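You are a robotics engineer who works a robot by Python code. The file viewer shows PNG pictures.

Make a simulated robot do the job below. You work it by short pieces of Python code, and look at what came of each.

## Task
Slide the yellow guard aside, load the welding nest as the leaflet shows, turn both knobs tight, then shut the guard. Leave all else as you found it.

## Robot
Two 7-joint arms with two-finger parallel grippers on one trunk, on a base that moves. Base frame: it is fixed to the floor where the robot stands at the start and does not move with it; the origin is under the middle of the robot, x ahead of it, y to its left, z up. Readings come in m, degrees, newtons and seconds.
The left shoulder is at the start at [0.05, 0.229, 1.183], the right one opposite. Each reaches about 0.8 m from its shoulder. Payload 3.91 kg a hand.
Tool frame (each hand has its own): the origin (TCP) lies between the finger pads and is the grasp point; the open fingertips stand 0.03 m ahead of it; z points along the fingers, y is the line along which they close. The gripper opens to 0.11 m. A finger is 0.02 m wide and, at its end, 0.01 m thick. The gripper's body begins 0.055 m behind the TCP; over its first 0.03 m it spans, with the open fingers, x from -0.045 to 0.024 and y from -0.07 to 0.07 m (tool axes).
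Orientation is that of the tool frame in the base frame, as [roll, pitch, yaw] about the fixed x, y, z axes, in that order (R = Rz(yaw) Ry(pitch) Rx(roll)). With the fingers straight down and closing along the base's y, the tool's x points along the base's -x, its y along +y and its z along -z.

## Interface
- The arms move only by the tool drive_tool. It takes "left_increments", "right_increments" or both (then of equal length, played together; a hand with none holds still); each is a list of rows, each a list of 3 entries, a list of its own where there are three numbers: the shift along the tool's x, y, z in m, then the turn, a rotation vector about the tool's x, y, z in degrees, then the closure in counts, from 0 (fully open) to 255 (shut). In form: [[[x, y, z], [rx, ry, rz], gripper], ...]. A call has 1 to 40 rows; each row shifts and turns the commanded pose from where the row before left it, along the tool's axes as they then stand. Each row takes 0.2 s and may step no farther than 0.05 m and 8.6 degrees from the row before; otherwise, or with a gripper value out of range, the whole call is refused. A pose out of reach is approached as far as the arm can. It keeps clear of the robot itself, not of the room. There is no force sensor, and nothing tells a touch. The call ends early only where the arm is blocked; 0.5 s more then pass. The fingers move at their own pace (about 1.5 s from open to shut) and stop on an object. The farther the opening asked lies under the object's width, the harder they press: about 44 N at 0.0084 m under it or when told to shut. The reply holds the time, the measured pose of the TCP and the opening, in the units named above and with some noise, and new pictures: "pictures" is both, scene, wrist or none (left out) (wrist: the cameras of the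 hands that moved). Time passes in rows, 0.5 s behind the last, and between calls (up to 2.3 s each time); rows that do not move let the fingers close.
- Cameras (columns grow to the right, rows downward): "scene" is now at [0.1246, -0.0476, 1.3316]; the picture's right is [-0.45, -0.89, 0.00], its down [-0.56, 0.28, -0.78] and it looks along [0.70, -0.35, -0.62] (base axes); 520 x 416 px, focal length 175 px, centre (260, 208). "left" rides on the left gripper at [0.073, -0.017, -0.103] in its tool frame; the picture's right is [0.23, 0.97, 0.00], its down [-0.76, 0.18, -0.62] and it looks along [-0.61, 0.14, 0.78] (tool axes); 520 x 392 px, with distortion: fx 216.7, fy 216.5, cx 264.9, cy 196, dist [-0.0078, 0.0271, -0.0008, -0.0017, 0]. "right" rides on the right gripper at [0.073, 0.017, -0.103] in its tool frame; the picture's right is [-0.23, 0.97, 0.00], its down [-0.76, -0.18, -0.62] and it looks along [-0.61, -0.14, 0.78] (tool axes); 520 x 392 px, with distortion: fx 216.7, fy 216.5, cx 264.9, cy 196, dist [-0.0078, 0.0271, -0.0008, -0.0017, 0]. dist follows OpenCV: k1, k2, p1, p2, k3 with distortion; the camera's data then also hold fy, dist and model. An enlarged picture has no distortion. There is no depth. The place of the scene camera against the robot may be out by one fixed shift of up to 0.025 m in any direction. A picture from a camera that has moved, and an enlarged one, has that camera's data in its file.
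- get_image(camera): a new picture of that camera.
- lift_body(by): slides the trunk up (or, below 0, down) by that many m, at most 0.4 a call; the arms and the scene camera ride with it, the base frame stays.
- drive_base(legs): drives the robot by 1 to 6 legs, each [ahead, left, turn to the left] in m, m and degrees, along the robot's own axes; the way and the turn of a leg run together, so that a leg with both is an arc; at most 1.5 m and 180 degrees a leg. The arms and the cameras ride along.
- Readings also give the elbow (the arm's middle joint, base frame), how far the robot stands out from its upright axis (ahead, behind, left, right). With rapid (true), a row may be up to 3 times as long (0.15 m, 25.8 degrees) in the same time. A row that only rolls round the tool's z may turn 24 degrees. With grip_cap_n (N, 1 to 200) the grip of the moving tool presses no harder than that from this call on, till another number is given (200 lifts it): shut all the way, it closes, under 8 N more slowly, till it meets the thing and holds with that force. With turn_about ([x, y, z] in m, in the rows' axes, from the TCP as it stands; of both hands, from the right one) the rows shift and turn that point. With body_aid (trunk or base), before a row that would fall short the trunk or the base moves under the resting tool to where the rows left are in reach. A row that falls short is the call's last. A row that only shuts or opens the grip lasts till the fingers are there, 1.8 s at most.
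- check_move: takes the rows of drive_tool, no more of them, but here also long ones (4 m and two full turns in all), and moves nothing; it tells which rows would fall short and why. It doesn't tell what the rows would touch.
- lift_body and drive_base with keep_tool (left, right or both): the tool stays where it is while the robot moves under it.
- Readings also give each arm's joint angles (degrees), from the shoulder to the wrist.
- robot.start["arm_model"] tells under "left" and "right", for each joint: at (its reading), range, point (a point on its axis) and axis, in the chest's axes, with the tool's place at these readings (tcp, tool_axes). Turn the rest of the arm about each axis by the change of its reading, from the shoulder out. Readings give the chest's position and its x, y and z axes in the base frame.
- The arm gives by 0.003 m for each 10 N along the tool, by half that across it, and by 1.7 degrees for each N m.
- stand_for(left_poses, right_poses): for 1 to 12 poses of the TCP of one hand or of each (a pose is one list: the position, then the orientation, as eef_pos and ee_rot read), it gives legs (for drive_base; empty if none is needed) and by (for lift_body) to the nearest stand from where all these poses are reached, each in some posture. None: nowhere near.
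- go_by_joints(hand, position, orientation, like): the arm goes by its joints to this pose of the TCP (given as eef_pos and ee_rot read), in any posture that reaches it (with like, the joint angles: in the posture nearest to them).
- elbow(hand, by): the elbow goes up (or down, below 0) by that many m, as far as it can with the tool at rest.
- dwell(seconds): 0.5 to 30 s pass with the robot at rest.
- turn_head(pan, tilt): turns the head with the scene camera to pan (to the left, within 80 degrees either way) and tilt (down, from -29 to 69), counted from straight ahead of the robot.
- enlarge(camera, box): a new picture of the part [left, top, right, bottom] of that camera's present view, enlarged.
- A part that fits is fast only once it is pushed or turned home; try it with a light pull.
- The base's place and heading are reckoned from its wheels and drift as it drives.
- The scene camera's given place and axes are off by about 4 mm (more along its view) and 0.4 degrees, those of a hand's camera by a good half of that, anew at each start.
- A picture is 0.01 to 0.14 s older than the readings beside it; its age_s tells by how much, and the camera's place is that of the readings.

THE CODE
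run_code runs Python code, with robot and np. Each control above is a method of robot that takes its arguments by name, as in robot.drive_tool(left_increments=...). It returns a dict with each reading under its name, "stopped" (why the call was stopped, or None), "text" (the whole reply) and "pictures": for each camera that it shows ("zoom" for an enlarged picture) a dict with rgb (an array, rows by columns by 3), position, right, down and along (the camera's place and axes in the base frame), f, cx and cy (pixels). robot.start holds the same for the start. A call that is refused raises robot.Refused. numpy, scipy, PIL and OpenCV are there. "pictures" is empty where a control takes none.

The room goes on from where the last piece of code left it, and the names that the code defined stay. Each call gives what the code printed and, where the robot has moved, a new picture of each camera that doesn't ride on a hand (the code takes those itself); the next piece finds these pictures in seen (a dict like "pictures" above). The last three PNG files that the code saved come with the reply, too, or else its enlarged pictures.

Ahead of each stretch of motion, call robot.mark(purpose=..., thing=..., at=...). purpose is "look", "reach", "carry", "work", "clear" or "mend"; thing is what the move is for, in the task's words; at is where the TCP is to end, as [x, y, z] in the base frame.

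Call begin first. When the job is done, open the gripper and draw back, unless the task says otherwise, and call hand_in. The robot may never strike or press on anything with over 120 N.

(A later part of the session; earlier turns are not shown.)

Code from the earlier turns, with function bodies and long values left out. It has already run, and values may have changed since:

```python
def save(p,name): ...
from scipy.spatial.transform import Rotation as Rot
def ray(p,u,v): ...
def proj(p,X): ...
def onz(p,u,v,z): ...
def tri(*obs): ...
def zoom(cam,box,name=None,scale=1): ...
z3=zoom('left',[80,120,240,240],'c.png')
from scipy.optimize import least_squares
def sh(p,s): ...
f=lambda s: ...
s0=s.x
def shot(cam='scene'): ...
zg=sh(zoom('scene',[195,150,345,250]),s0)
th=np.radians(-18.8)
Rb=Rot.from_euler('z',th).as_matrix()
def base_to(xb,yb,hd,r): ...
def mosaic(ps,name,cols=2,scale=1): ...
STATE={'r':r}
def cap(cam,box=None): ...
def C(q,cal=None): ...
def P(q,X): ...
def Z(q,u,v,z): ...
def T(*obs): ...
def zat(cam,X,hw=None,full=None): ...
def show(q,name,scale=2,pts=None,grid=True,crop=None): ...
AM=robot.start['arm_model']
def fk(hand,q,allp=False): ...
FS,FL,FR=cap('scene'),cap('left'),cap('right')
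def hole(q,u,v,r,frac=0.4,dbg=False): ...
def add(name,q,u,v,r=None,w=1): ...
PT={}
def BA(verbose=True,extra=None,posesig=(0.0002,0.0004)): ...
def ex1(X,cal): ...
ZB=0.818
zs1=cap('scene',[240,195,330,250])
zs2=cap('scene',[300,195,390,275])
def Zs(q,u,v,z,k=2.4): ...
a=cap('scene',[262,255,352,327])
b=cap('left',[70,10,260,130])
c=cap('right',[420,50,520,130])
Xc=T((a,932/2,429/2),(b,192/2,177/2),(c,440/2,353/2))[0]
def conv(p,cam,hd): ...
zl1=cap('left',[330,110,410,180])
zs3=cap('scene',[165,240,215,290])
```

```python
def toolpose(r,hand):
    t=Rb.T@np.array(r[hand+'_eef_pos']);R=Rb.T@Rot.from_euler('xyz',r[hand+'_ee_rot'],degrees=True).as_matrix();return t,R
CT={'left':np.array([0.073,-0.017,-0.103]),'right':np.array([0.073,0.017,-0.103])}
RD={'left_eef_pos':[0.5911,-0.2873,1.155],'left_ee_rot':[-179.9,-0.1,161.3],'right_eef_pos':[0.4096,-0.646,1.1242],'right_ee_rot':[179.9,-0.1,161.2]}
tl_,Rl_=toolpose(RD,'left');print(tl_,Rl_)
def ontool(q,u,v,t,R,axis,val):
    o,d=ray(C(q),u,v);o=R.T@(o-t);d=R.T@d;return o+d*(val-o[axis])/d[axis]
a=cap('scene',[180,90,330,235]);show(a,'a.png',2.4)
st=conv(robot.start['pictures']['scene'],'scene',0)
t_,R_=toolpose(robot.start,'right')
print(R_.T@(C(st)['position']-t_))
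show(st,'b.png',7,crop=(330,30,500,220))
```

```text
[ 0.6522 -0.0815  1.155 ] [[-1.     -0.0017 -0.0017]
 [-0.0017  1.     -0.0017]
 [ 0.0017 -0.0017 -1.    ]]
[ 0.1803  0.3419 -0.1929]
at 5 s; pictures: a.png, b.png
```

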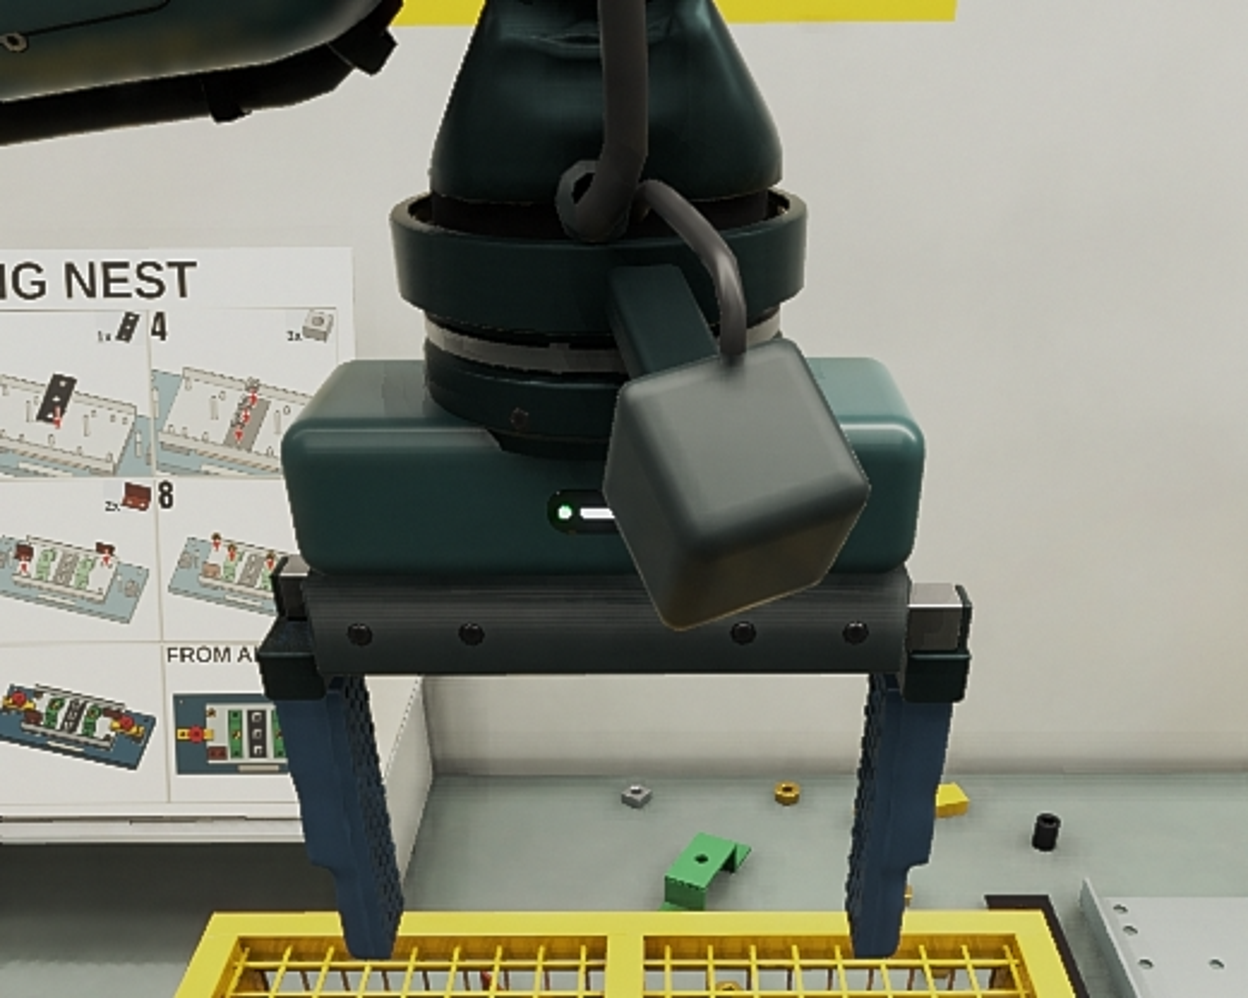

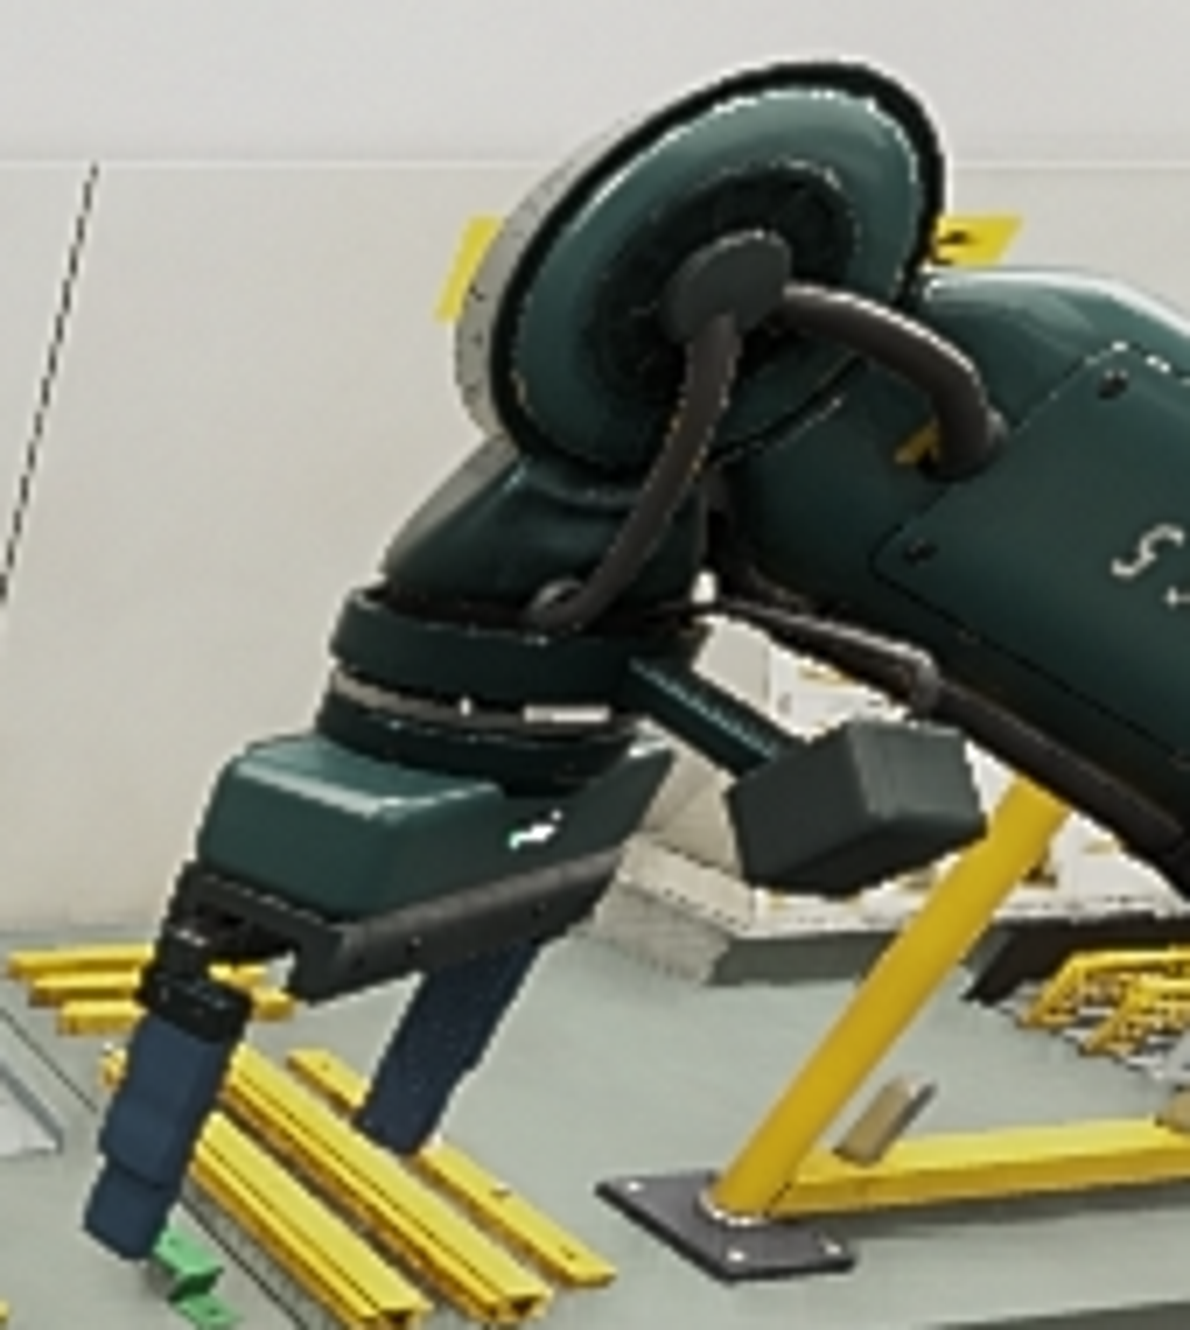

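```python
k=2.4
for n,(u,v,x) in dict(tipR_in=(855,955,.01),tipR_out=(900,950,.005),step_lo=(906,868,.005),step_hi=(929,862,.005),top=(951,700,.005),blk=(968,695,.01),tipL_in=(391,957,.01),tipL_out=(343,950,.005),barL=(316,672,.024),barR=(905,672,.024),bodyL=(283,440,.022),bodyR=(925,440,.022),ringL=(390,215,0),ringR=(808,215,0),camB=(680,628,.075),camR=(870,490,.095),camL=(605,485,.085)).items():
    print(n,ontool(a,u/k,v/k,tl_,Rl_,0,x))
for n,(u,v) in dict(ledge_top=(200,805),ledge_front=(200,838),ledge_r=(405,838),foot=(405,905)).items():
    print(n,[Z(a,u/k,v/k,z) for z in (0.88,0.9,0.92)])
# ledge from first view
zq=conv(zg,'scene',0); zq['t0']=zq['t0']-Rb.T@s0
print('ledge corner',T((a,405/k,828/k),(zq,110,104)))
```

```text
tipR_in [ 0.01   -0.0535  0.0262]
tipR_out [ 0.005  -0.0653  0.0291]
step_lo [ 0.005  -0.0639  0.004 ]
step_hi [ 0.005  -0.0689  0.0022]
top [ 0.005  -0.0682 -0.0404]
blk [ 0.01   -0.0701 -0.0445]
tipL_in [0.01   0.0565 0.0266]
tipL_out [0.005  0.0694 0.0289]
barL [ 0.024   0.0564 -0.058 ]
barR [ 0.024  -0.0537 -0.0576]
bodyL [ 0.022   0.0549 -0.1011]
bodyR [ 0.022  -0.0526 -0.1005]
ringL [ 0.      0.0369 -0.1316]
ringR [ 0.     -0.0331 -0.1312]
camB [ 0.075  -0.0112 -0.0928]
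camR [ 0.095  -0.0316 -0.1195]
camL [ 0.085  -0.0022 -0.1165]
ledge_top [array([1.054 , 0.2078, 0.88  ]), array([1.0258, 0.1943, 0.9   ]), array([0.9977, 0.1808, 0.92  ])]
ledge_front [array([1.019 , 0.1967, 0.88  ]), array([0.9925, 0.1837, 0.9   ]), array([0.9659, 0.1707, 0.92  ])]
ledge_r [array([1.0191, 0.0707, 0.88  ]), array([0.9925, 0.0634, 0.9   ]), array([0.9659, 0.0561, 0.92  ])]
foot [array([0.9556, 0.0594, 0.88  ]), array([0.9319, 0.0526, 0.9   ]), array([0.9082, 0.0458, 0.92  ])]
ledge corner (array([1.0176, 0.0698, 0.8892]), [0.0007, 0.0007])
at 5 s; pictures: none, as the robot has not moved
```

```python
def RT(psi,tilt=0,side=0):
    return Rot.from_euler('z',psi,degrees=True).as_matrix()@Rot.from_euler('y',-tilt,degrees=True).as_matrix()@Rot.from_euler('x',side,degrees=True).as_matrix()@np.diag([-1.,1,-1])
def angles(R):
    M=R@np.diag([-1.,1,-1]);z,y,x=Rot.from_matrix(M).as_euler('ZYX',degrees=True);return np.array([z,-y,x])
def tcp_for(tip,R,d=0.03): return np.array(tip,float)-R[:,2]*d
def W(p): return (Rb@np.array(p,float)).tolist()
def WE(R): return Rot.from_matrix(Rb@R).as_euler('xyz',degrees=True).tolist()
RD.update({'chest position':[0.2533,-0.1908,1.183],'chest axes':[[0.9472,-0.3207,-0.0003],[0.3207,0.9472,0.0002],[0.0002,-0.0003,1.0]],'robot x, y, heading':[0.2551,-0.1894,-19.0],
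 'left_joint angles':robot.start['left_joint angles'],'right_joint angles':robot.start['right_joint angles']})
def chest(r=None):
    r=r or RD; return Rb.T@np.array(r['chest position']),Rb.T@np.array(r['chest axes']).T
def ik(hand,p,R,q0,ch=None,elz=None,wq=0.0005):
    ct,cR=ch or chest(); pc=cR.T@(p-ct);Rc=cR.T@R; rg=np.array(AM[hand]['range'])
    q0=np.clip(np.array(q0,float),rg[:,0]+1,rg[:,1]-1)
    def f(q):
        t,Rr,pts,_=fk(hand,q,True)
        e=[(t-pc)*100,Rot.from_matrix(Rc.T@Rr).as_rotvec()*20,(q-q0)*wq]
        if elz is not None: e.append([((cR@pts[3]+ct)[2]-elz)*2])
        return np.concatenate(e)
    s=least_squares(f,q0,bounds=(rg[:,0],rg[:,1]))
    t,Rr,pts,_=fk(hand,s.x,True)
    return s.x,np.linalg.norm(t-pc),np.degrees(np.linalg.norm(Rot.from_matrix(Rc.T@Rr).as_rotvec())),cR@pts[3]+ct
R1=RT(-78.4,15);p1=tcp_for([0.738,0.20,1.07],R1)
for p in (p1,tcp_for([0.738,0.177,0.82],R1)):
  for elz in (1.1,1.2,1.3):
    print(ik('left',p,R1,[90,30,-70,90,90,-80,-40],elz=elz))
r=robot.check_move(left_increments=[[[0,0.2,0],[0,0,0],0]]);print(r)
```

```text
(array([  60.0481,   55.7655,  -29.9374,  103.6443,   90.8453, -115.    ,  -37.0995]), np.float64(2.166240022870721e-06), np.float64(0.0007711530699018569), array([0.5173, 0.3811, 1.1068]))
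(array([ 95.2878,  68.1803, -78.2164, 103.6464, 106.0239, -94.3636, -40.2442]), np.float64(2.72076457053067e-07), np.float64(4.377090030625992e-05), array([0.4828, 0.4109, 1.1994]))
(array([ 140.9298,   61.8322, -136.4155,  103.6488,  122.3624,  -75.7398,  -48.592 ]), np.float64(1.0124807079338513e-06), np.float64(0.0003020091280293478), array([0.4616, 0.3971, 1.297 ]))
(array([ 56.5927,  63.0625, -75.1532, 101.3356,  82.9024, -66.8645, -43.5236]), np.float64(3.362395169887213e-07), np.float64(0.00011922068696004988), array([0.4848, 0.398 , 1.1005]))
(array([  98.9043,   58.096 , -130.5484,  101.3386,  100.6741,  -45.2683,  -44.3299]), np.float64(4.809057512324747e-07), np.float64(0.00016596154367961354), array([0.5271, 0.3855, 1.1976]))
(array([ 109.4034,   51.1352, -147.    ,  101.3381,  111.2398,  -36.1268,  -48.3324]), np.float64(1.370189154911362e-05), np.float64(0.002359967522591694), array([0.5476, 0.365 , 1.2347]))
{'stopped': None, 'text': 'every row is in reach', 'every row is in reach': '', 'pictures': {}}
at 5 s; pictures: scene
```

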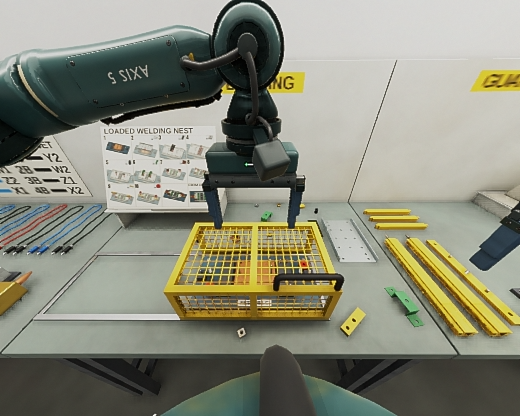

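```python
def upd(r):
    for k,v in r.items():
        if k not in('pictures','text'): RD[k]=v
    ca=np.array(RD['chest axes'])[0]; STATE['hd']=np.degrees(np.arctan2(ca[1],ca[0]))
    return r
def st(hand):
    t,R=toolpose(RD,hand)
    print(hand,'tip',t+R[:,2]*.03,'psi,tilt,side',angles(R).round(2),'gap',RD[hand+'_finger_gap'],'q',RD[hand+'_joint angles'],'elbow',(Rb.T@np.array(RD[hand+'_elbow'])).round(3),'stopped',RD.get('stopped'))
def mark(purpose,thing,p): robot.mark(purpose=purpose,thing=thing,at=W(p))
R1=RT(-78.4,15);p1=tcp_for([0.738,0.20,1.06],R1)
mark('reach','red angle',p1)
r=upd(robot.go_by_joints(hand='left',position=W(p1),orientation=WE(R1),like=[90,68,-72,104,104,-96,-40]))
print(r['text']);st('left')
FL=cap('left');show(FL,'a.png',2)
```

```text
clock: 9.8
left_eef_pos: [0.7627, -0.042, 1.0895]
left_ee_rot: [179.7, 14.7, 82.9]
left_finger_gap: 0.11
left_joint angles: [92.4, 68.6, -76.5, 104.5, 104.6, -93.7, -40.2]
left_elbow: [0.5879, 0.2342, 1.1928]
right_eef_pos: [0.4094, -0.6459, 1.1245]
right_ee_rot: [179.9, -0.1, 161.2]
right_finger_gap: 0.1101
right_joint angles: [45.9, 88.4, -16.8, 125.3, -73.1, 114.1, -140.2]
right_elbow: [0.1479, -0.7249, 1.1853]
trunk travel left (down, up): [-0.403, 0.1]
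robot x, y, heading: [0.2554, -0.1897, -19.0]
stands out: [0.506, 0.295, 0.576, 0.601]
chest position: [0.2532, -0.1907, 1.1834]
chest axes: [[0.9471, -0.3209, 0.0003], [0.3209, 0.9471, -0.0001], [-0.0003, 0.0002, 1.0]]
head pan, tilt: [0.0, 35.9]
left tip [0.7372 0.1986 1.0605] psi,tilt,side [-78.3  14.7   0.3] gap 0.11 q [92.4, 68.6, -76.5, 104.5, 104.6, -93.7, -40.2] elbow [0.481 0.411 1.193] stopped None
at 10 s; pictures: scene, a.png
```

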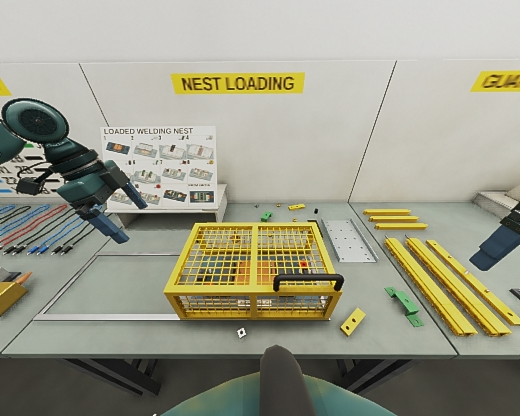

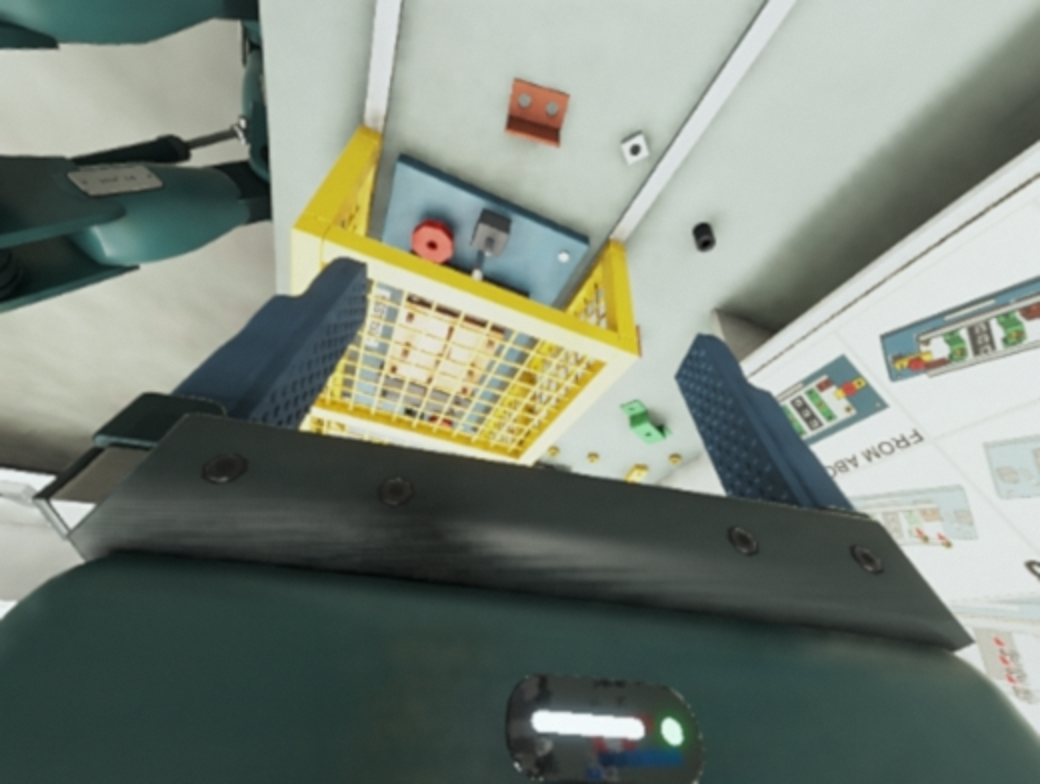

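```python
a=cap('left',[0,0,200,170]);show(a,'a.png',2.2)
b=cap('left',[240,25,370,130]);show(b,'b.png',2.2)
c=cap('scene',[235,195,330,235]);show(c,'c.png',2.4)
for u,v in [(0,157),(80,157),(170,165),(250,163),(0,310),(130,280),(250,222),(240,130),(250,60)]:
    o,d=ray(C(FL),u/2,v/2); X=o+d*(-0.1-o[1])/d[1]; print(u,v,X, o+d*(0.2-o[2])/d[2])
```

```text
0 157 [ 0.3238 -0.1     0.7704] [-0.215  -0.6679  0.2   ]
80 157 [ 0.3559 -0.1     0.7313] [-0.0625 -0.5819  0.2   ]
170 165 [ 0.4098 -0.1     0.6908] [ 0.1114 -0.5074  0.2   ]
250 163 [ 0.4646 -0.1     0.631 ] [ 0.2757 -0.418   0.2   ]
0 310 [ 0.413  -0.1     0.9284] [-0.4571 -1.3014  0.2   ]
130 280 [ 0.4581 -0.1     0.863 ] [-0.0668 -0.9597  0.2   ]
250 222 [ 0.5038 -0.1     0.7325] [ 0.2639 -0.5843  0.2   ]
240 130 [ 0.4318 -0.1     0.5746] [ 0.2624 -0.3502  0.2   ]
250 60 [ 0.3776 -0.1     0.4006] [ 0.2933 -0.2037  0.2   ]
at 10 s; pictures: a.png, b.png, c.png
```

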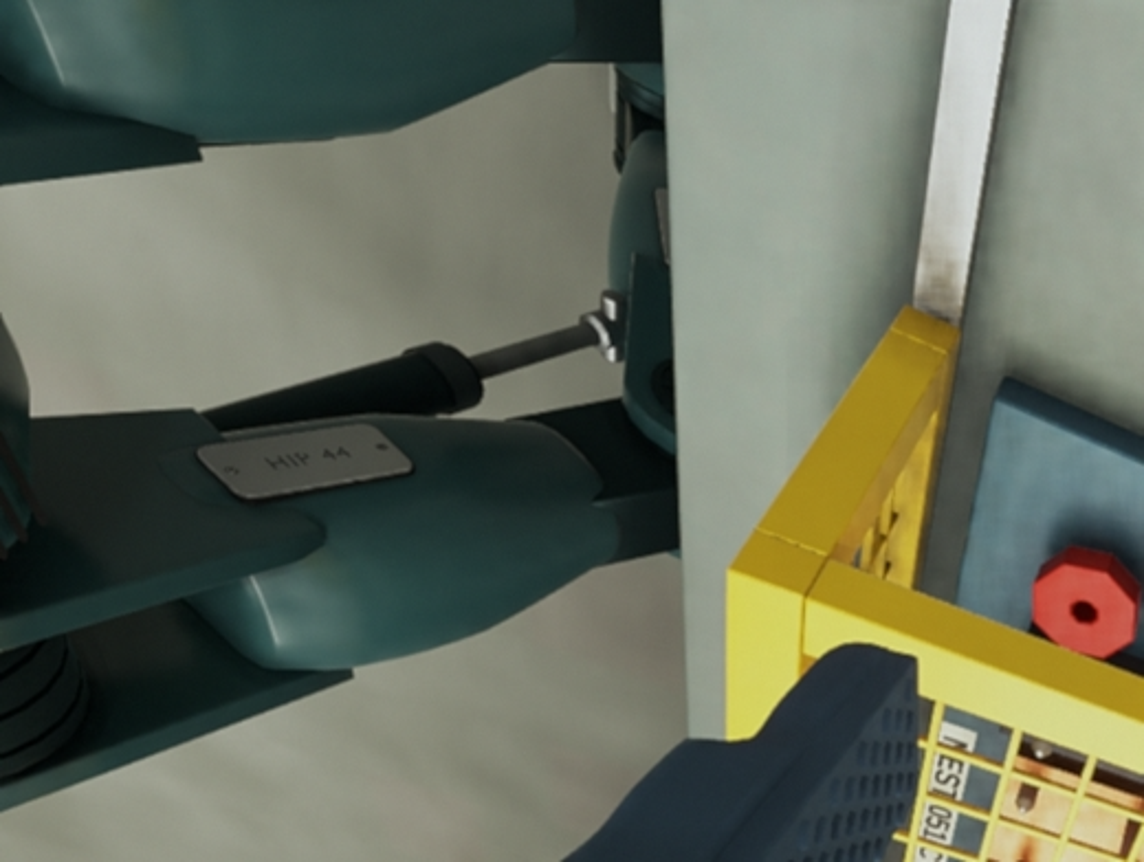

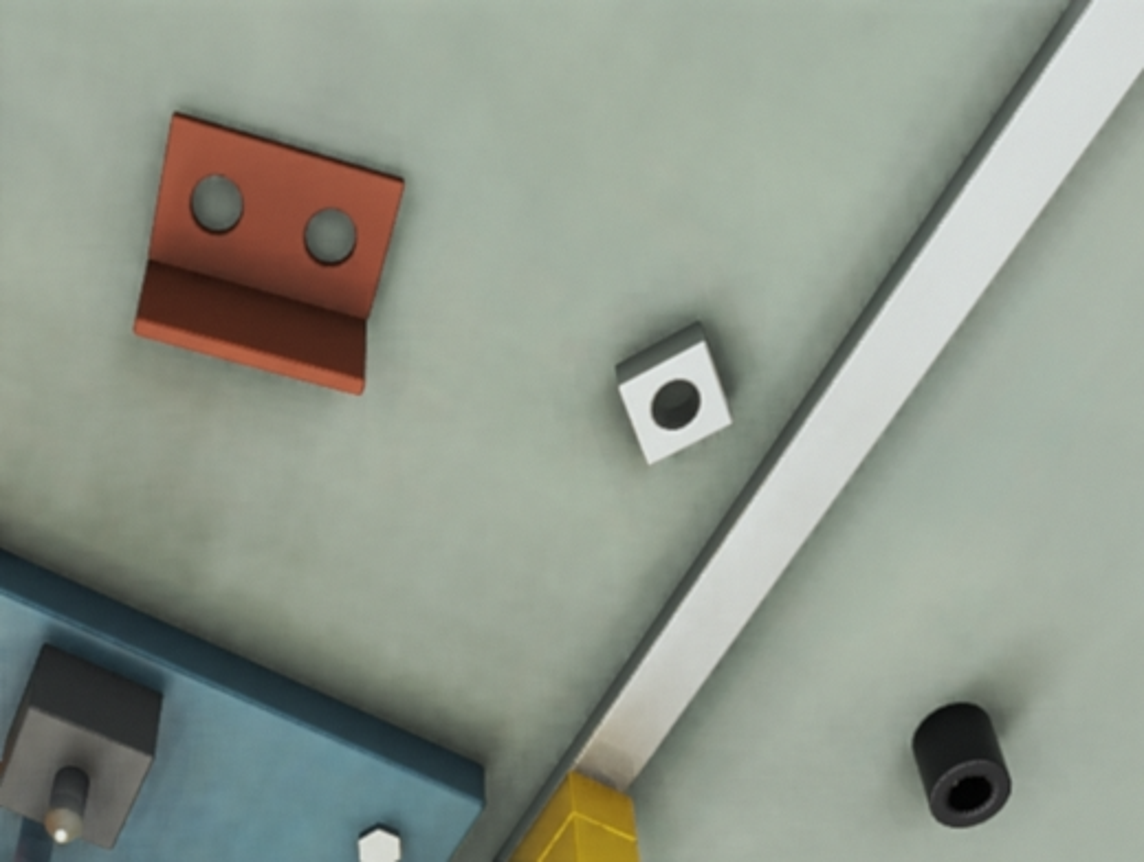

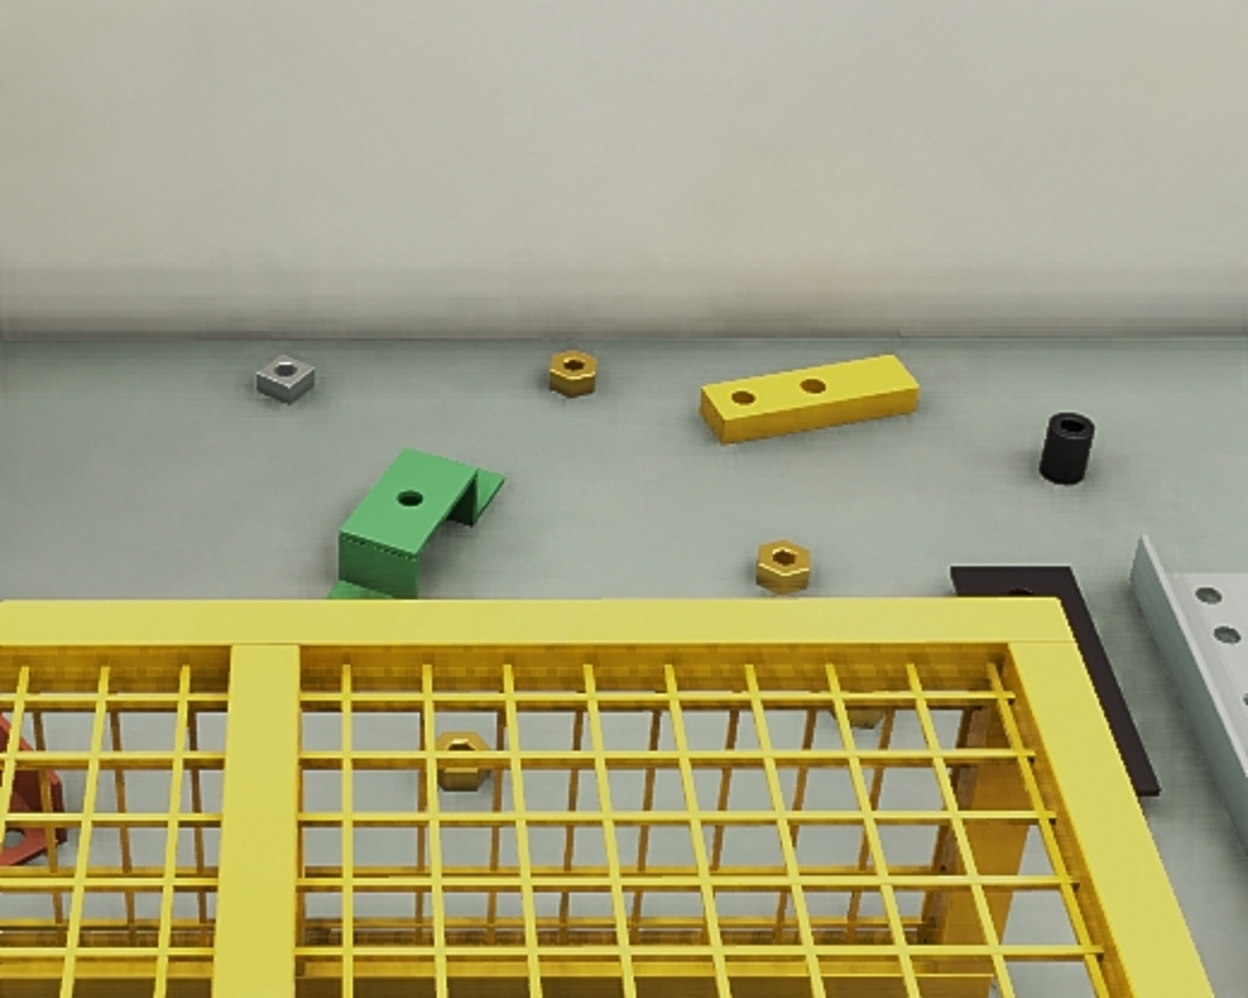

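```python
def zz(q,pts,z,k): 
    return np.array([Z(q,u/k,v/k,z) for u,v in pts])
def hdg(d): return np.degrees(np.arctan2(d[1],d[0]))
k=2.2
h1=hole(b,217/k,204/k,12.5);h2=hole(b,330/k,237/k,12.5)
A1,A2=Z(b,*h1,.82),Z(b,*h2,.82);print('angle holes',A1,A2,np.linalg.norm(A2-A1),hdg(A2-A1))
print(zz(b,[(175,116),(404,182),(369,318),(149,261)],.82,k))
for z in (.84,.842,.844):print(z,zz(b,[(134,331),(362,394)],z,k))
N=zz(b,[(619,383),(703,341),(732,422),(650,464)],.826,k);print('nutL',N,N.mean(0),[hdg(N[i]-N[i-1]) for i in range(4)],[np.linalg.norm(N[i]-N[i-1]) for i in range(4)])
print('sleeve2',Z(b,969/k,793/k,.8375))
k=2.4
N=zz(c,[(257,371),(283,356),(315,369),(290,387)],.826,k);print('nutB',N.mean(0),[hdg(N[i]-N[i-1]) for i in range(4)])
N=zz(c,[(701,386),(894,355),(919,385),(724,418)],.828,k);print('strapB',N,[hdg(N[i]-N[i-1]) for i in range(4)],zz(c,[(743,398),(813,386)],.828,k))
N=zz(c,[(340,531),(406,450),(477,468),(418,553)],.8414,k);print('hatB',N,[hdg(N[i]-N[i-1]) for i in range(4)])
print('brass',zz(c,[(574,364),(784,557)],.827,k))
def wrist(tip,psi,tilt): return np.array(tip)-RT(psi,tilt)[:,2]*0.22
RW=[wrist([1.146,-.067,.82],0,24),wrist([1.149,-.177,.82],0,24),wrist([1.133,-.27,.82],15,24),wrist([1.048,-.112,.83],-22,10),wrist([1.093,-.348,.825],0,10),wrist([.741,.06,.87],0,0),wrist([.67,-.483,.83],0,0),wrist([.627,-.327,.82],0,0),wrist([.741,-.2,.87],0,0)]
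LW=[wrist([.914,.158,.825],0,-15),wrist([.93,-.055,.82],-90,15),wrist([.738,.177,.82],-78,15),wrist([.741,-.067,.87],0,15)]
res=[]
for x in np.arange(.36,.431,.01):
 for y in np.arange(-.2,.06,.02):
  for h in range(0,36,3):
   if x+max(.11,.03+.24*np.sin(np.radians(h)))>0.535: continue
   for z in (1.183,1.14):
    Rz=Rot.from_euler('z',h,degrees=True);sr=Rz.apply([.05,-.229,0])+[x,y,z];sl=Rz.apply([.05,.229,0])+[x,y,z]
    dr=np.linalg.norm(RW-sr,axis=1);dl=np.linalg.norm(LW-sl,axis=1)
    res.append((max(dr.max(),dl.max()),x,y,h,z,dr.min(),dr.max(),dl.max()))
res.sort();print(np.array([r_ for r_ in res if r_[4]>1.18][:6]));print(np.array(res[:6]))
```

```text
angle holes [0.7305 0.1766 0.82  ] [0.7502 0.1805 0.82  ] 0.020096201562097595 11.121956764780908
[[0.7189 0.1856 0.82  ]
 [0.7577 0.1934 0.82  ]
 [0.7622 0.1721 0.82  ]
 [0.7231 0.1637 0.82  ]]
0.84 [[0.7235 0.1602 0.84  ]
 [0.7632 0.1679 0.84  ]]
0.842 [[0.7234 0.1611 0.842 ]
 [0.7628 0.1687 0.842 ]]
0.844 [[0.7233 0.1619 0.844 ]
 [0.7624 0.1695 0.844 ]]
nutL [[0.8064 0.1839 0.826 ]
 [0.8156 0.1961 0.826 ]
 [0.8284 0.1871 0.826 ]
 [0.8195 0.1745 0.826 ]] [0.8175 0.1854 0.826 ] [np.float64(144.202691633648), np.float64(52.70279890320772), np.float64(-35.08955737598408), np.float64(-125.49358158007797)] [np.float64(0.01614358567541963), np.float64(0.015278090591133851), np.float64(0.015662887162658106), np.float64(0.0154665454573292)]
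sleeve2 [0.9122 0.1515 0.8375]
nutB [ 1.1463 -0.0675  0.826 ] [np.float64(50.41710676392553), np.float64(-43.74908667758662), np.float64(-125.25590041198612), np.float64(142.0483438821529)]
strapB [[ 1.1333 -0.2228  0.828 ]
 [ 1.1538 -0.2987  0.828 ]
 [ 1.134  -0.3042  0.828 ]
 [ 1.113  -0.2287  0.828 ]] [np.float64(16.125055750737534), np.float64(-74.89934848995236), np.float64(-164.48556698460436), np.float64(105.54192343785733)] [[ 1.1256 -0.2374  0.828 ]
 [ 1.1333 -0.2646  0.828 ]]
hatB [[ 1.0302 -0.0883  0.8414]
 [ 1.0754 -0.1112  0.8414]
 [ 1.065  -0.1356  0.8414]
 [ 1.0186 -0.1141  0.8414]] [np.float64(65.85493342588215), np.float64(-26.920605502937537), np.float64(-113.12054518116119), np.float64(155.06595905924667)]
brass [[ 1.1493 -0.1767  0.827 ]
 [ 1.0342 -0.2387  0.827 ]]
[[ 0.5821  0.42   -0.04   15.      1.183   0.1911  0.5821  0.5816]
 [ 0.5825  0.42   -0.     12.      1.183   0.2133  0.5825  0.5792]
 [ 0.5832  0.42   -0.02   15.      1.183   0.2002  0.5762  0.5832]
 [ 0.5875  0.42    0.02   12.      1.183   0.2246  0.5778  0.5875]
 [ 0.5879  0.42   -0.02   12.      1.183   0.2034  0.5879  0.5715]
 [ 0.5887  0.42   -0.06   15.      1.183   0.1838  0.5887  0.5807]]
[[ 0.5721  0.42   -0.     12.      1.14    0.1873  0.5721  0.5695]
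 [ 0.5723  0.42   -0.04   15.      1.14    0.1615  0.5717  0.5723]
 [ 0.5739  0.42   -0.02   15.      1.14    0.1722  0.5656  0.5739]
 [ 0.5775  0.42   -0.02   12.      1.14    0.1759  0.5775  0.562 ]
 [ 0.578   0.42    0.02   12.      1.14    0.2     0.5686  0.578 ]
 [ 0.5783  0.42   -0.06   15.      1.14    0.1528  0.5783  0.5714]]
at 10 s; pictures: none, as the robot has not moved
```

```python
FS=cap('scene')
G={'heelL':[0.7407,0.0896,0.8736],'hatB':[1.0482,-0.112,0.8414],'brass2':[1.0342,-0.2387,.827],'knobL':[0.6991,0.06,0.8474]}
VL={k:zat('left',v,full=FL) for k,v in G.items()}
mosaic([show(VL[k],None,1.3,pts=[G[k]]) for k in G],'a.png')
mosaic([show(zl1,None,1.3),show(zs3,None,1.3)],'b.png')
```

```text
at 10 s; pictures: a.png, b.png
```

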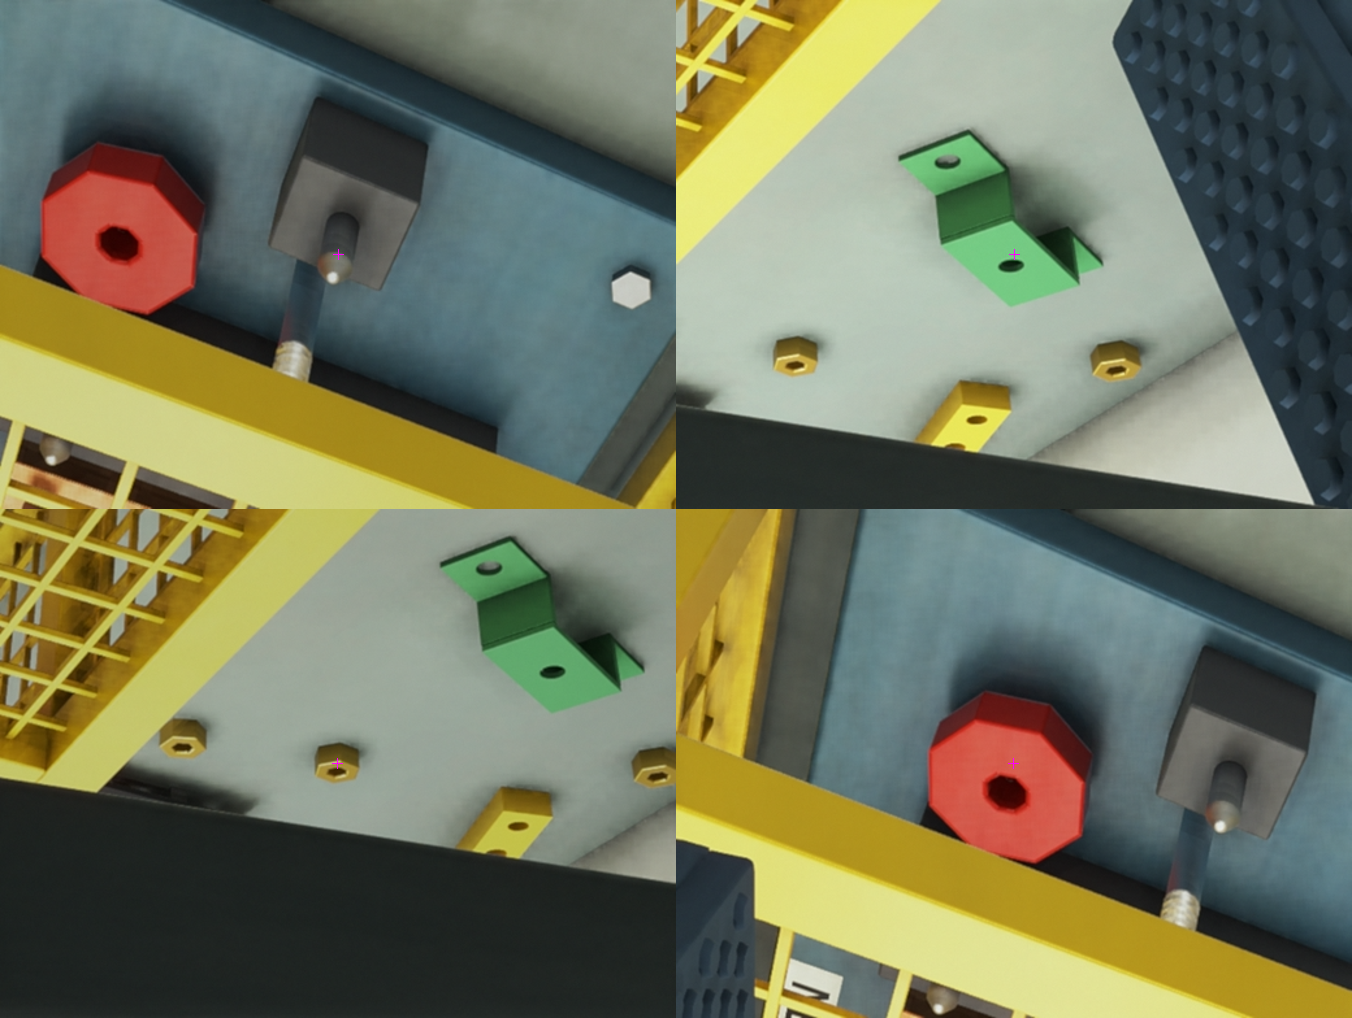

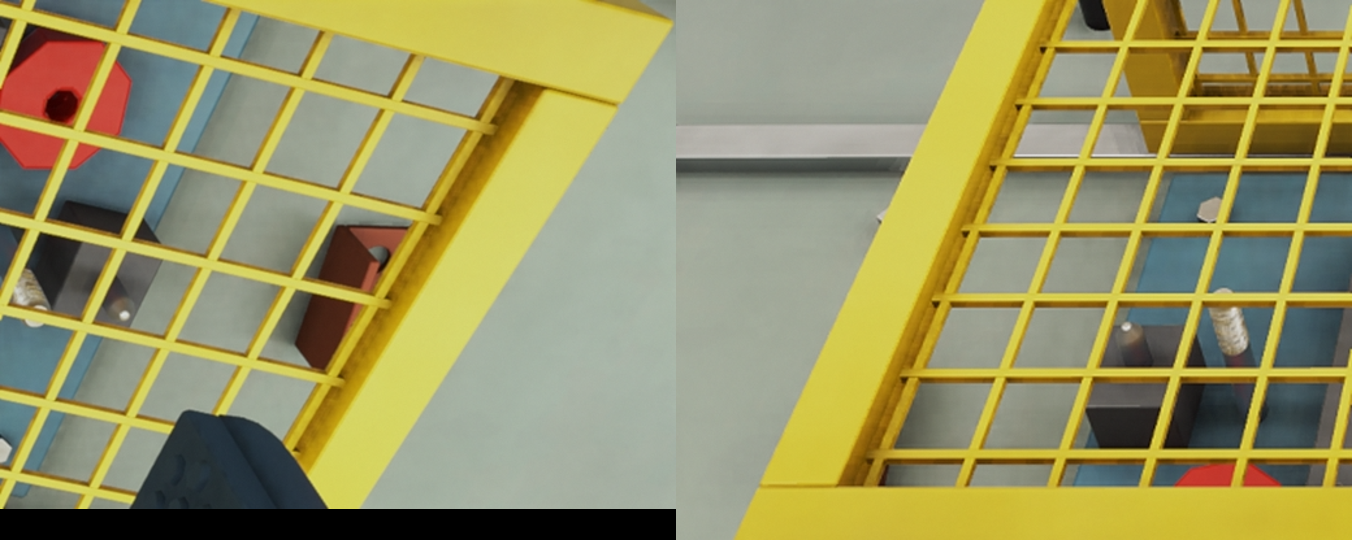

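```python
k=1.3
add('heelL',VL['heelL'],333/k,277.5/k);add('heelL',zl1,191/2,485/2);add('heelL',zs3,692/2,503/2)
add('knobL',VL['heelL'],119/k,243/k);add('knobL',zl1,95/2,162/2,w=.5)
add('boltL',VL['heelL'],631.5/k,290.5/k);add('boltL',zs3,823/2,323/2)
add('hatB',VL['hatB'],(1011-676)/k,265/k);add('hatB',c,410.5/2.4,498/2.4)
add('brass2',VL['hatB'],(795.5-676)/k,363.5/k);add('brass2',c,784/2.4,557.5/2.4)
add('brass1',VL['hatB'],(1116-676)/k,369/k);add('brass1',c,574/2.4,364.5/2.4)
add('sB2',VL['hatB'],(976.5-676)/k,419.5/k);add('sB2',c,743/2.4,398/2.4)
add('angC',b,134/2.2,331/2.2,w=.5);add('angC',zl1,568/2,399/2,w=.5)
def ex1(X,cal):
    z=np.array([X['t%d'%i][2] for i in range(1,10)]+[X['h1'][2],X['h3'][2]])
    return np.concatenate([(z-z.mean())/.0003,[(X['sF1'][2]-X['sF2'][2])/.0002,(X['sF1'][2]-X['sB2'][2])/.0003,(X['h2'][2]-X['hatB'][2])/.0003,(X['brass1'][2]-X['brass2'][2])/.0003]])
s=BA(extra=ex1)
for k,v in PT.items(): print(k,v)
```

```text
left [-1.8094 -0.564   1.5667  2.5064 -2.1159  2.1296]
right [ 0.1463  0.7683 -1.9269  2.2679  0.2314 -0.796 ]
scene [-0.2396  0.6169  0.0292  3.9011 -8.0602  0.6271]
shift [ -8.6607   6.0729 -13.6053]
rms mm 0.18016721077520578 worst [('h1', 'right', np.float64(0.79)), ('h1', 'left', np.float64(0.57)), ('h1', 'scene', np.float64(0.41)), ('sB2', 'left', np.float64(0.33)), ('sF1', 'left', np.float64(0.28))]
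h1 [ 0.7102 -0.4756  0.8231]
h2 [ 0.6695 -0.4826  0.8439]
h3 [ 0.6279 -0.4895  0.8232]
nutF [ 0.5992 -0.045   0.8294]
sF1 [ 0.6263 -0.3274  0.8315]
sF2 [ 0.6097 -0.305   0.8315]
t1 [ 0.823  -0.377   0.8231]
t2 [ 0.8228 -0.464   0.8232]
t3 [ 0.8429 -0.464   0.8232]
t4 [ 0.8741 -0.3801  0.8232]
t5 [ 0.874  -0.4221  0.8232]
t6 [ 0.8739 -0.4641  0.8232]
t7 [ 0.921  -0.3862  0.8232]
t8 [ 0.921  -0.4222  0.8232]
t9 [ 0.921  -0.4582  0.8232]
angC [0.721  0.1615 0.8434]
boltL [0.8074 0.0862 0.8384]
brass1 [ 1.1472 -0.179   0.8283]
brass2 [ 1.0323 -0.2405  0.8283]
hatB [ 1.0455 -0.1145  0.8438]
heelL [0.7392 0.0857 0.8761]
knobL [0.6973 0.0556 0.8517]
sB2 [ 1.1212 -0.239   0.8316]
at 10 s; pictures: none, as the robot has not moved
```

```python
from scipy.spatial.transform import Slerp
GR={'left':0,'right':0}
def cnt(gap): return int(round(np.clip(255*(1-gap/0.11),0,255)))
def plan(hand,keys,start=None,acc=0.5,wstep=7.5):
    # keys: dicts p (TCP), R, optional gap, v (m per row), blend (m)
    p0,R0=start or toolpose(RD,hand); g0=GR[hand]
    K=[dict(p=p0,R=R0,g=g0)]
    for k_ in keys:
        K.append(dict(p=np.array(k_['p'],float),R=k_.get('R',K[-1]['R']),g=cnt(k_['gap']) if 'gap' in k_ else K[-1]['g'],v=k_.get('v',0.044),b=k_.get('blend',0.04)))
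    n=len(K)-1; sl=Slerp(np.arange(n+1),Rot.from_matrix([k_['R'] for k_ in K]))
    Pk=np.array([k_['p'] for k_ in K]); Ls=np.linalg.norm(np.diff(Pk,axis=0),axis=1)+1e-9
    u=np.linspace(0,n,400*n+1); pos=np.stack([np.interp(u,np.arange(n+1),Pk[:,i]) for i in range(3)],1)
    for i in range(1,n):
        b_=K[i]['b']
        if b_<=0: continue
        a0=min(.5,b_/Ls[i-1]);a1=min(.5,b_/Ls[i]);A=Pk[i]+(Pk[i-1]-Pk[i])*a0;B_=Pk[i]+(Pk[i+1]-Pk[i])*a1
        m=(u>=i-a0)&(u<=i+a1);t=np.where(u[m]<i,(u[m]-(i-a0))/a0/2,.5+(u[m]-i)/a1/2)[:,None]
        pos[m]=(1-t)**2*A+2*t*(1-t)*Pk[i]+t**2*B_
    Rs=sl(u); seg=np.minimum(u[:-1].astype(int),n-1)
    dp=np.linalg.norm(np.diff(pos,axis=0),axis=1);dr=np.degrees((Rs[:-1].inv()*Rs[1:]).magnitude())
    ds=np.maximum(np.maximum(dp/0.044,dr/wstep),1e-7); vseg=np.array([K[i+1]['v'] for i in seg])
    vm=np.minimum(1,ds/np.maximum(dp/vseg,1e-9)); v=np.concatenate([[0],np.minimum(vm[:-1],vm[1:]),[0]])
    for i in range(1,len(v)): v[i]=min(v[i],np.sqrt(v[i-1]**2+2*acc*ds[i-1]))
    for i in range(len(v)-2,-1,-1): v[i]=min(v[i],np.sqrt(v[i+1]**2+2*acc*ds[i]))
    tt=np.concatenate([[0],np.cumsum(ds/np.maximum((v[:-1]+v[1:])/2,1e-6))]);N=max(1,int(np.ceil(tt[-1]-0.15)))
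    ui=np.interp(np.linspace(0,tt[-1],N+1),tt,u);ui[-1]=n
    pp=np.stack([np.interp(ui,u,pos[:,i]) for i in range(3)],1);RR=sl(np.clip(ui,0,n))
    rows=[]
    for i in range(N):
        j=min(int(np.ceil(ui[i+1]-1e-9)),n)
        rows.append([(RR[i].inv().apply(pp[i+1]-pp[i])).tolist(),np.degrees((RR[i].inv()*RR[i+1]).as_rotvec()).tolist(),int(K[max(j,1)]['g'])])
    return rows,pp,RR
def go(hand,keys,check=True,extra=None,quiet=False,**kw):
    rows,pp,RR=plan(hand,keys)
    if extra: rows+=extra
    if check:
        c_=robot.check_move(**{hand+'_increments':rows[:40]})
        if 'every row is in reach' not in c_['text']:
            print('NOT MOVED:',c_['text']);return None
    for i in range(0,len(rows),40):
        r=upd(robot.drive_tool(**{hand+'_increments':rows[i:i+40]},**kw)); GR[hand]=rows[i:i+40][-1][2]
        if r['stopped']: break
    if not quiet: print(len(rows),'rows');st(hand)
    return r
def K_(tip,R,**kw): return dict(p=tcp_for(tip,R),R=R,**kw)
def grip(hand,gap,**kw):
    GR[hand]=cnt(gap); r=upd(robot.drive_tool(**{hand+'_increments':[[[0,0,0],[0,0,0],GR[hand]]]},**kw));st(hand);return r
# gripper model for clearance
def hand_pts(hand,gap):
    def box(x0,x1,y0,y1,z0,z1,s=0.005):
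        g=np.meshgrid(*[np.linspace(a_,b_,max(2,int((b_-a_)/s)+1)) for a_,b_ in((x0,x1),(y0,y1),(z0,z1))]);return np.stack([x.ravel() for x in g],1)
    h=gap/2;sy=-1 if hand=='left' else 1
    Pn=[box(-.045,.024,-.056,.056,-.105,-.055),box(-.012,.012,-h-.016,h+.016,-.07,-.05)]
    for s_ in(1,-1):
        Pn+=[box(-.01,.01,h,h+.011,.004,.03,.004)*[1,s_,1],box(-.01,.01,h,h+.015,-.055,.004)*[1,s_,1]]
    Pn+=[box(.061,.105,-.002,.04,-.135,-.092)*[1,sy,1]]
    a_=np.linspace(0,2*np.pi,24)
    Pn+=[np.array([[rr*np.cos(x),rr*np.sin(x),z] for x in a_ for z,rr in((-.11,.037),(-.13,.037),(-.15,.042),(-.17,.055),(-.19,.055))])]
    return np.concatenate(Pn)
ENV={'guard':[(.626,.858),(-.266,.121),(.82,.961)],'handle':[(.628,.645),(-.263,-.115),(.96,1.011)],'wall':[(1.178,1.3),(-1,1),(.8,2)],'ledge':[(1.012,1.18),(.066,.52),(.82,.895)],'leaf':[(1.04,1.18),(.066,.52),(.895,.98)]}
def clear(hand,tip,R,gap):
    X=hand_pts(hand,gap)@R.T+tcp_for(tip,R);o={}
    for n,b_ in ENV.items():
        b_=np.array(b_);d=np.maximum(b_[:,0]-X,X-b_[:,1]);o[n]=round(float(np.where((d>0).any(1),np.linalg.norm(np.maximum(d,0),axis=1),d.max(1)).min()),3)
    return {k:v for k,v in o.items() if v<0.04}
k=2.2
A1,A2=Z(b,*h1,.8232),Z(b,*h2,.8232);print(A1,A2)
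R1=RT(-78.9,17)
print(clear('left',[.7395,.172,.825],R1,.06))
mark('reach','red angle',tcp_for([.7395,.18,.88],R1))
r=go('left',[K_([.738,.183,.88],R1,gap=.06)])
FL=cap('left');b2=zat('left',(A1+A2)/2,70,FL);show(FL,'a.png',2);show(b2,'b.png',2,pts=[A1,A2])
```

```text
[0.728  0.1775 0.8232] [0.7475 0.1813 0.8232]
{'guard': 0.022}
6 rows
left tip [0.7386 0.1832 0.8805] psi,tilt,side [-78.7  17.2  -0.1] gap 0.0604 q [70.7, 68.1, -83.4, 104.9, 92.6, -68.4, -45.1] elbow [0.475 0.409 1.141] stopped None
at 11 s; pictures: scene, a.png, b.png
```

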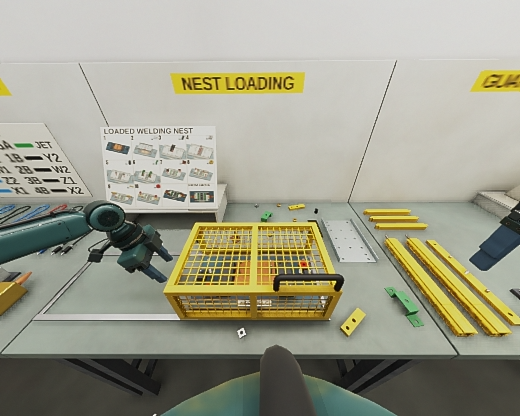

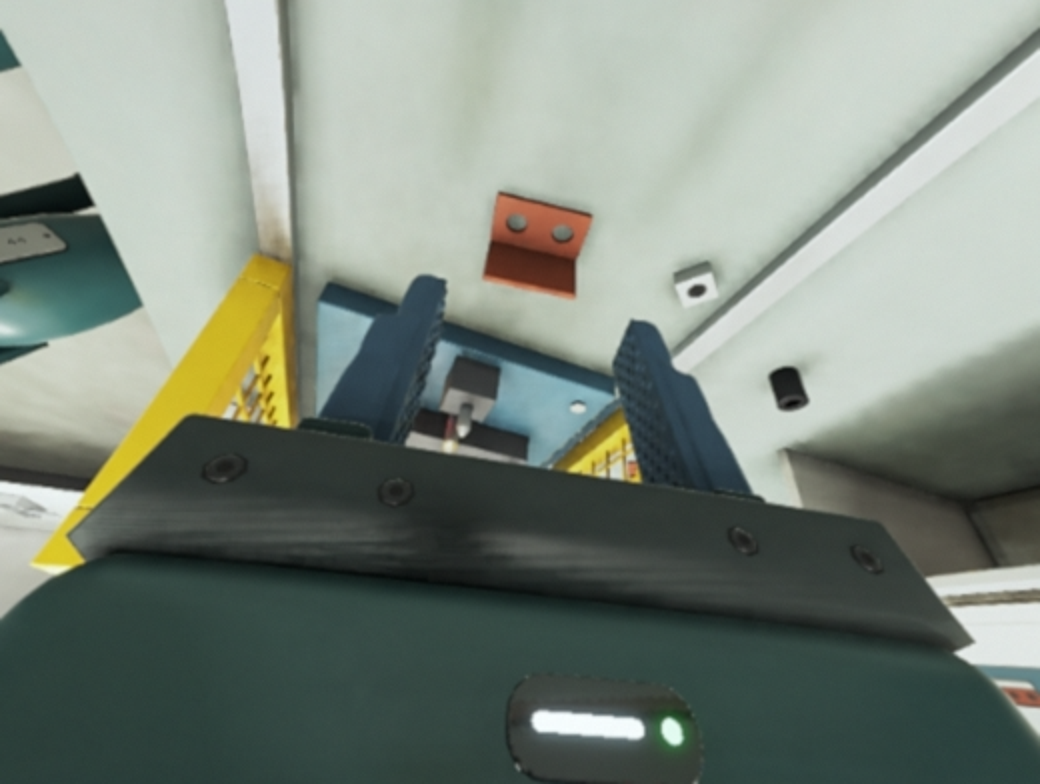

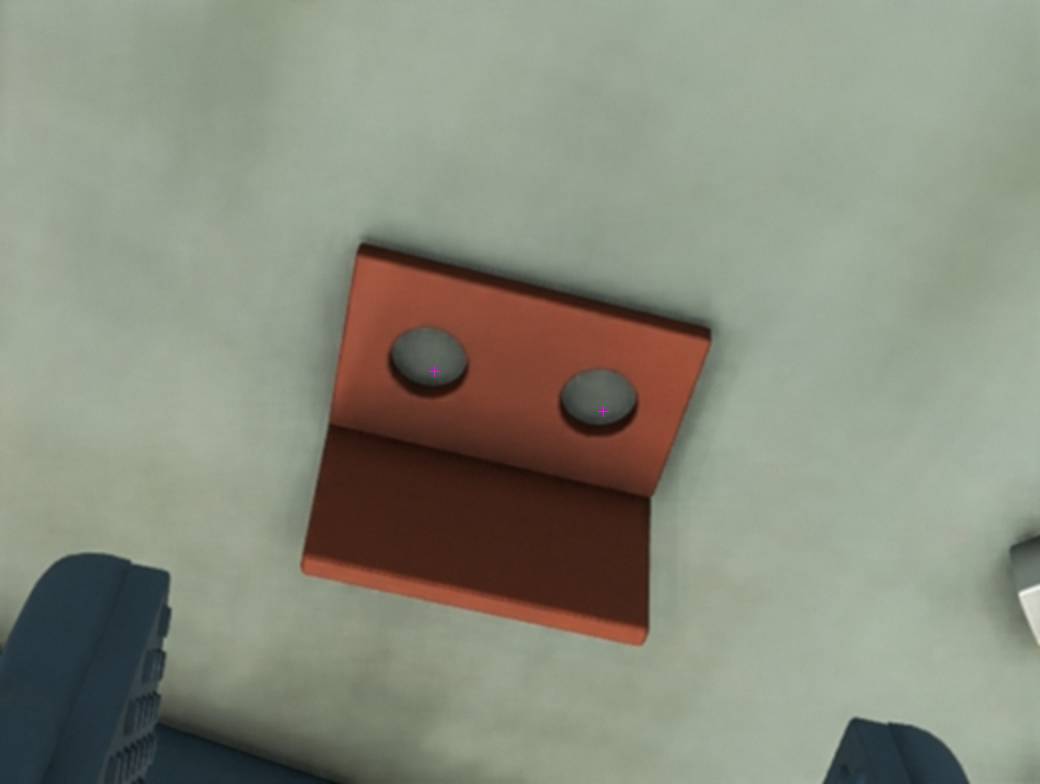

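```python
add('aL1',b,*h1);add('aL2',b,*h2);add('aL1',b2,429/2,362/2,19);add('aL2',b2,599/2,402/2,18)
add('angC',b2,302/2,571/2,w=.5)
add('nutL',b,676/2.2,404/2.2,11);add('slv2',b,969/2.2,793/2.2)
n2=zat('left',[.815,.186,.829],full=FL);s2=zat('left',[.91,.152,.84],full=FL);p2=zat('left',[.773,.086,.857],50,full=FL)
mosaic([show(q,None,1.3) for q in (n2,s2,p2)],'a.png')
```

```text
at 11 s; pictures: a.png
```

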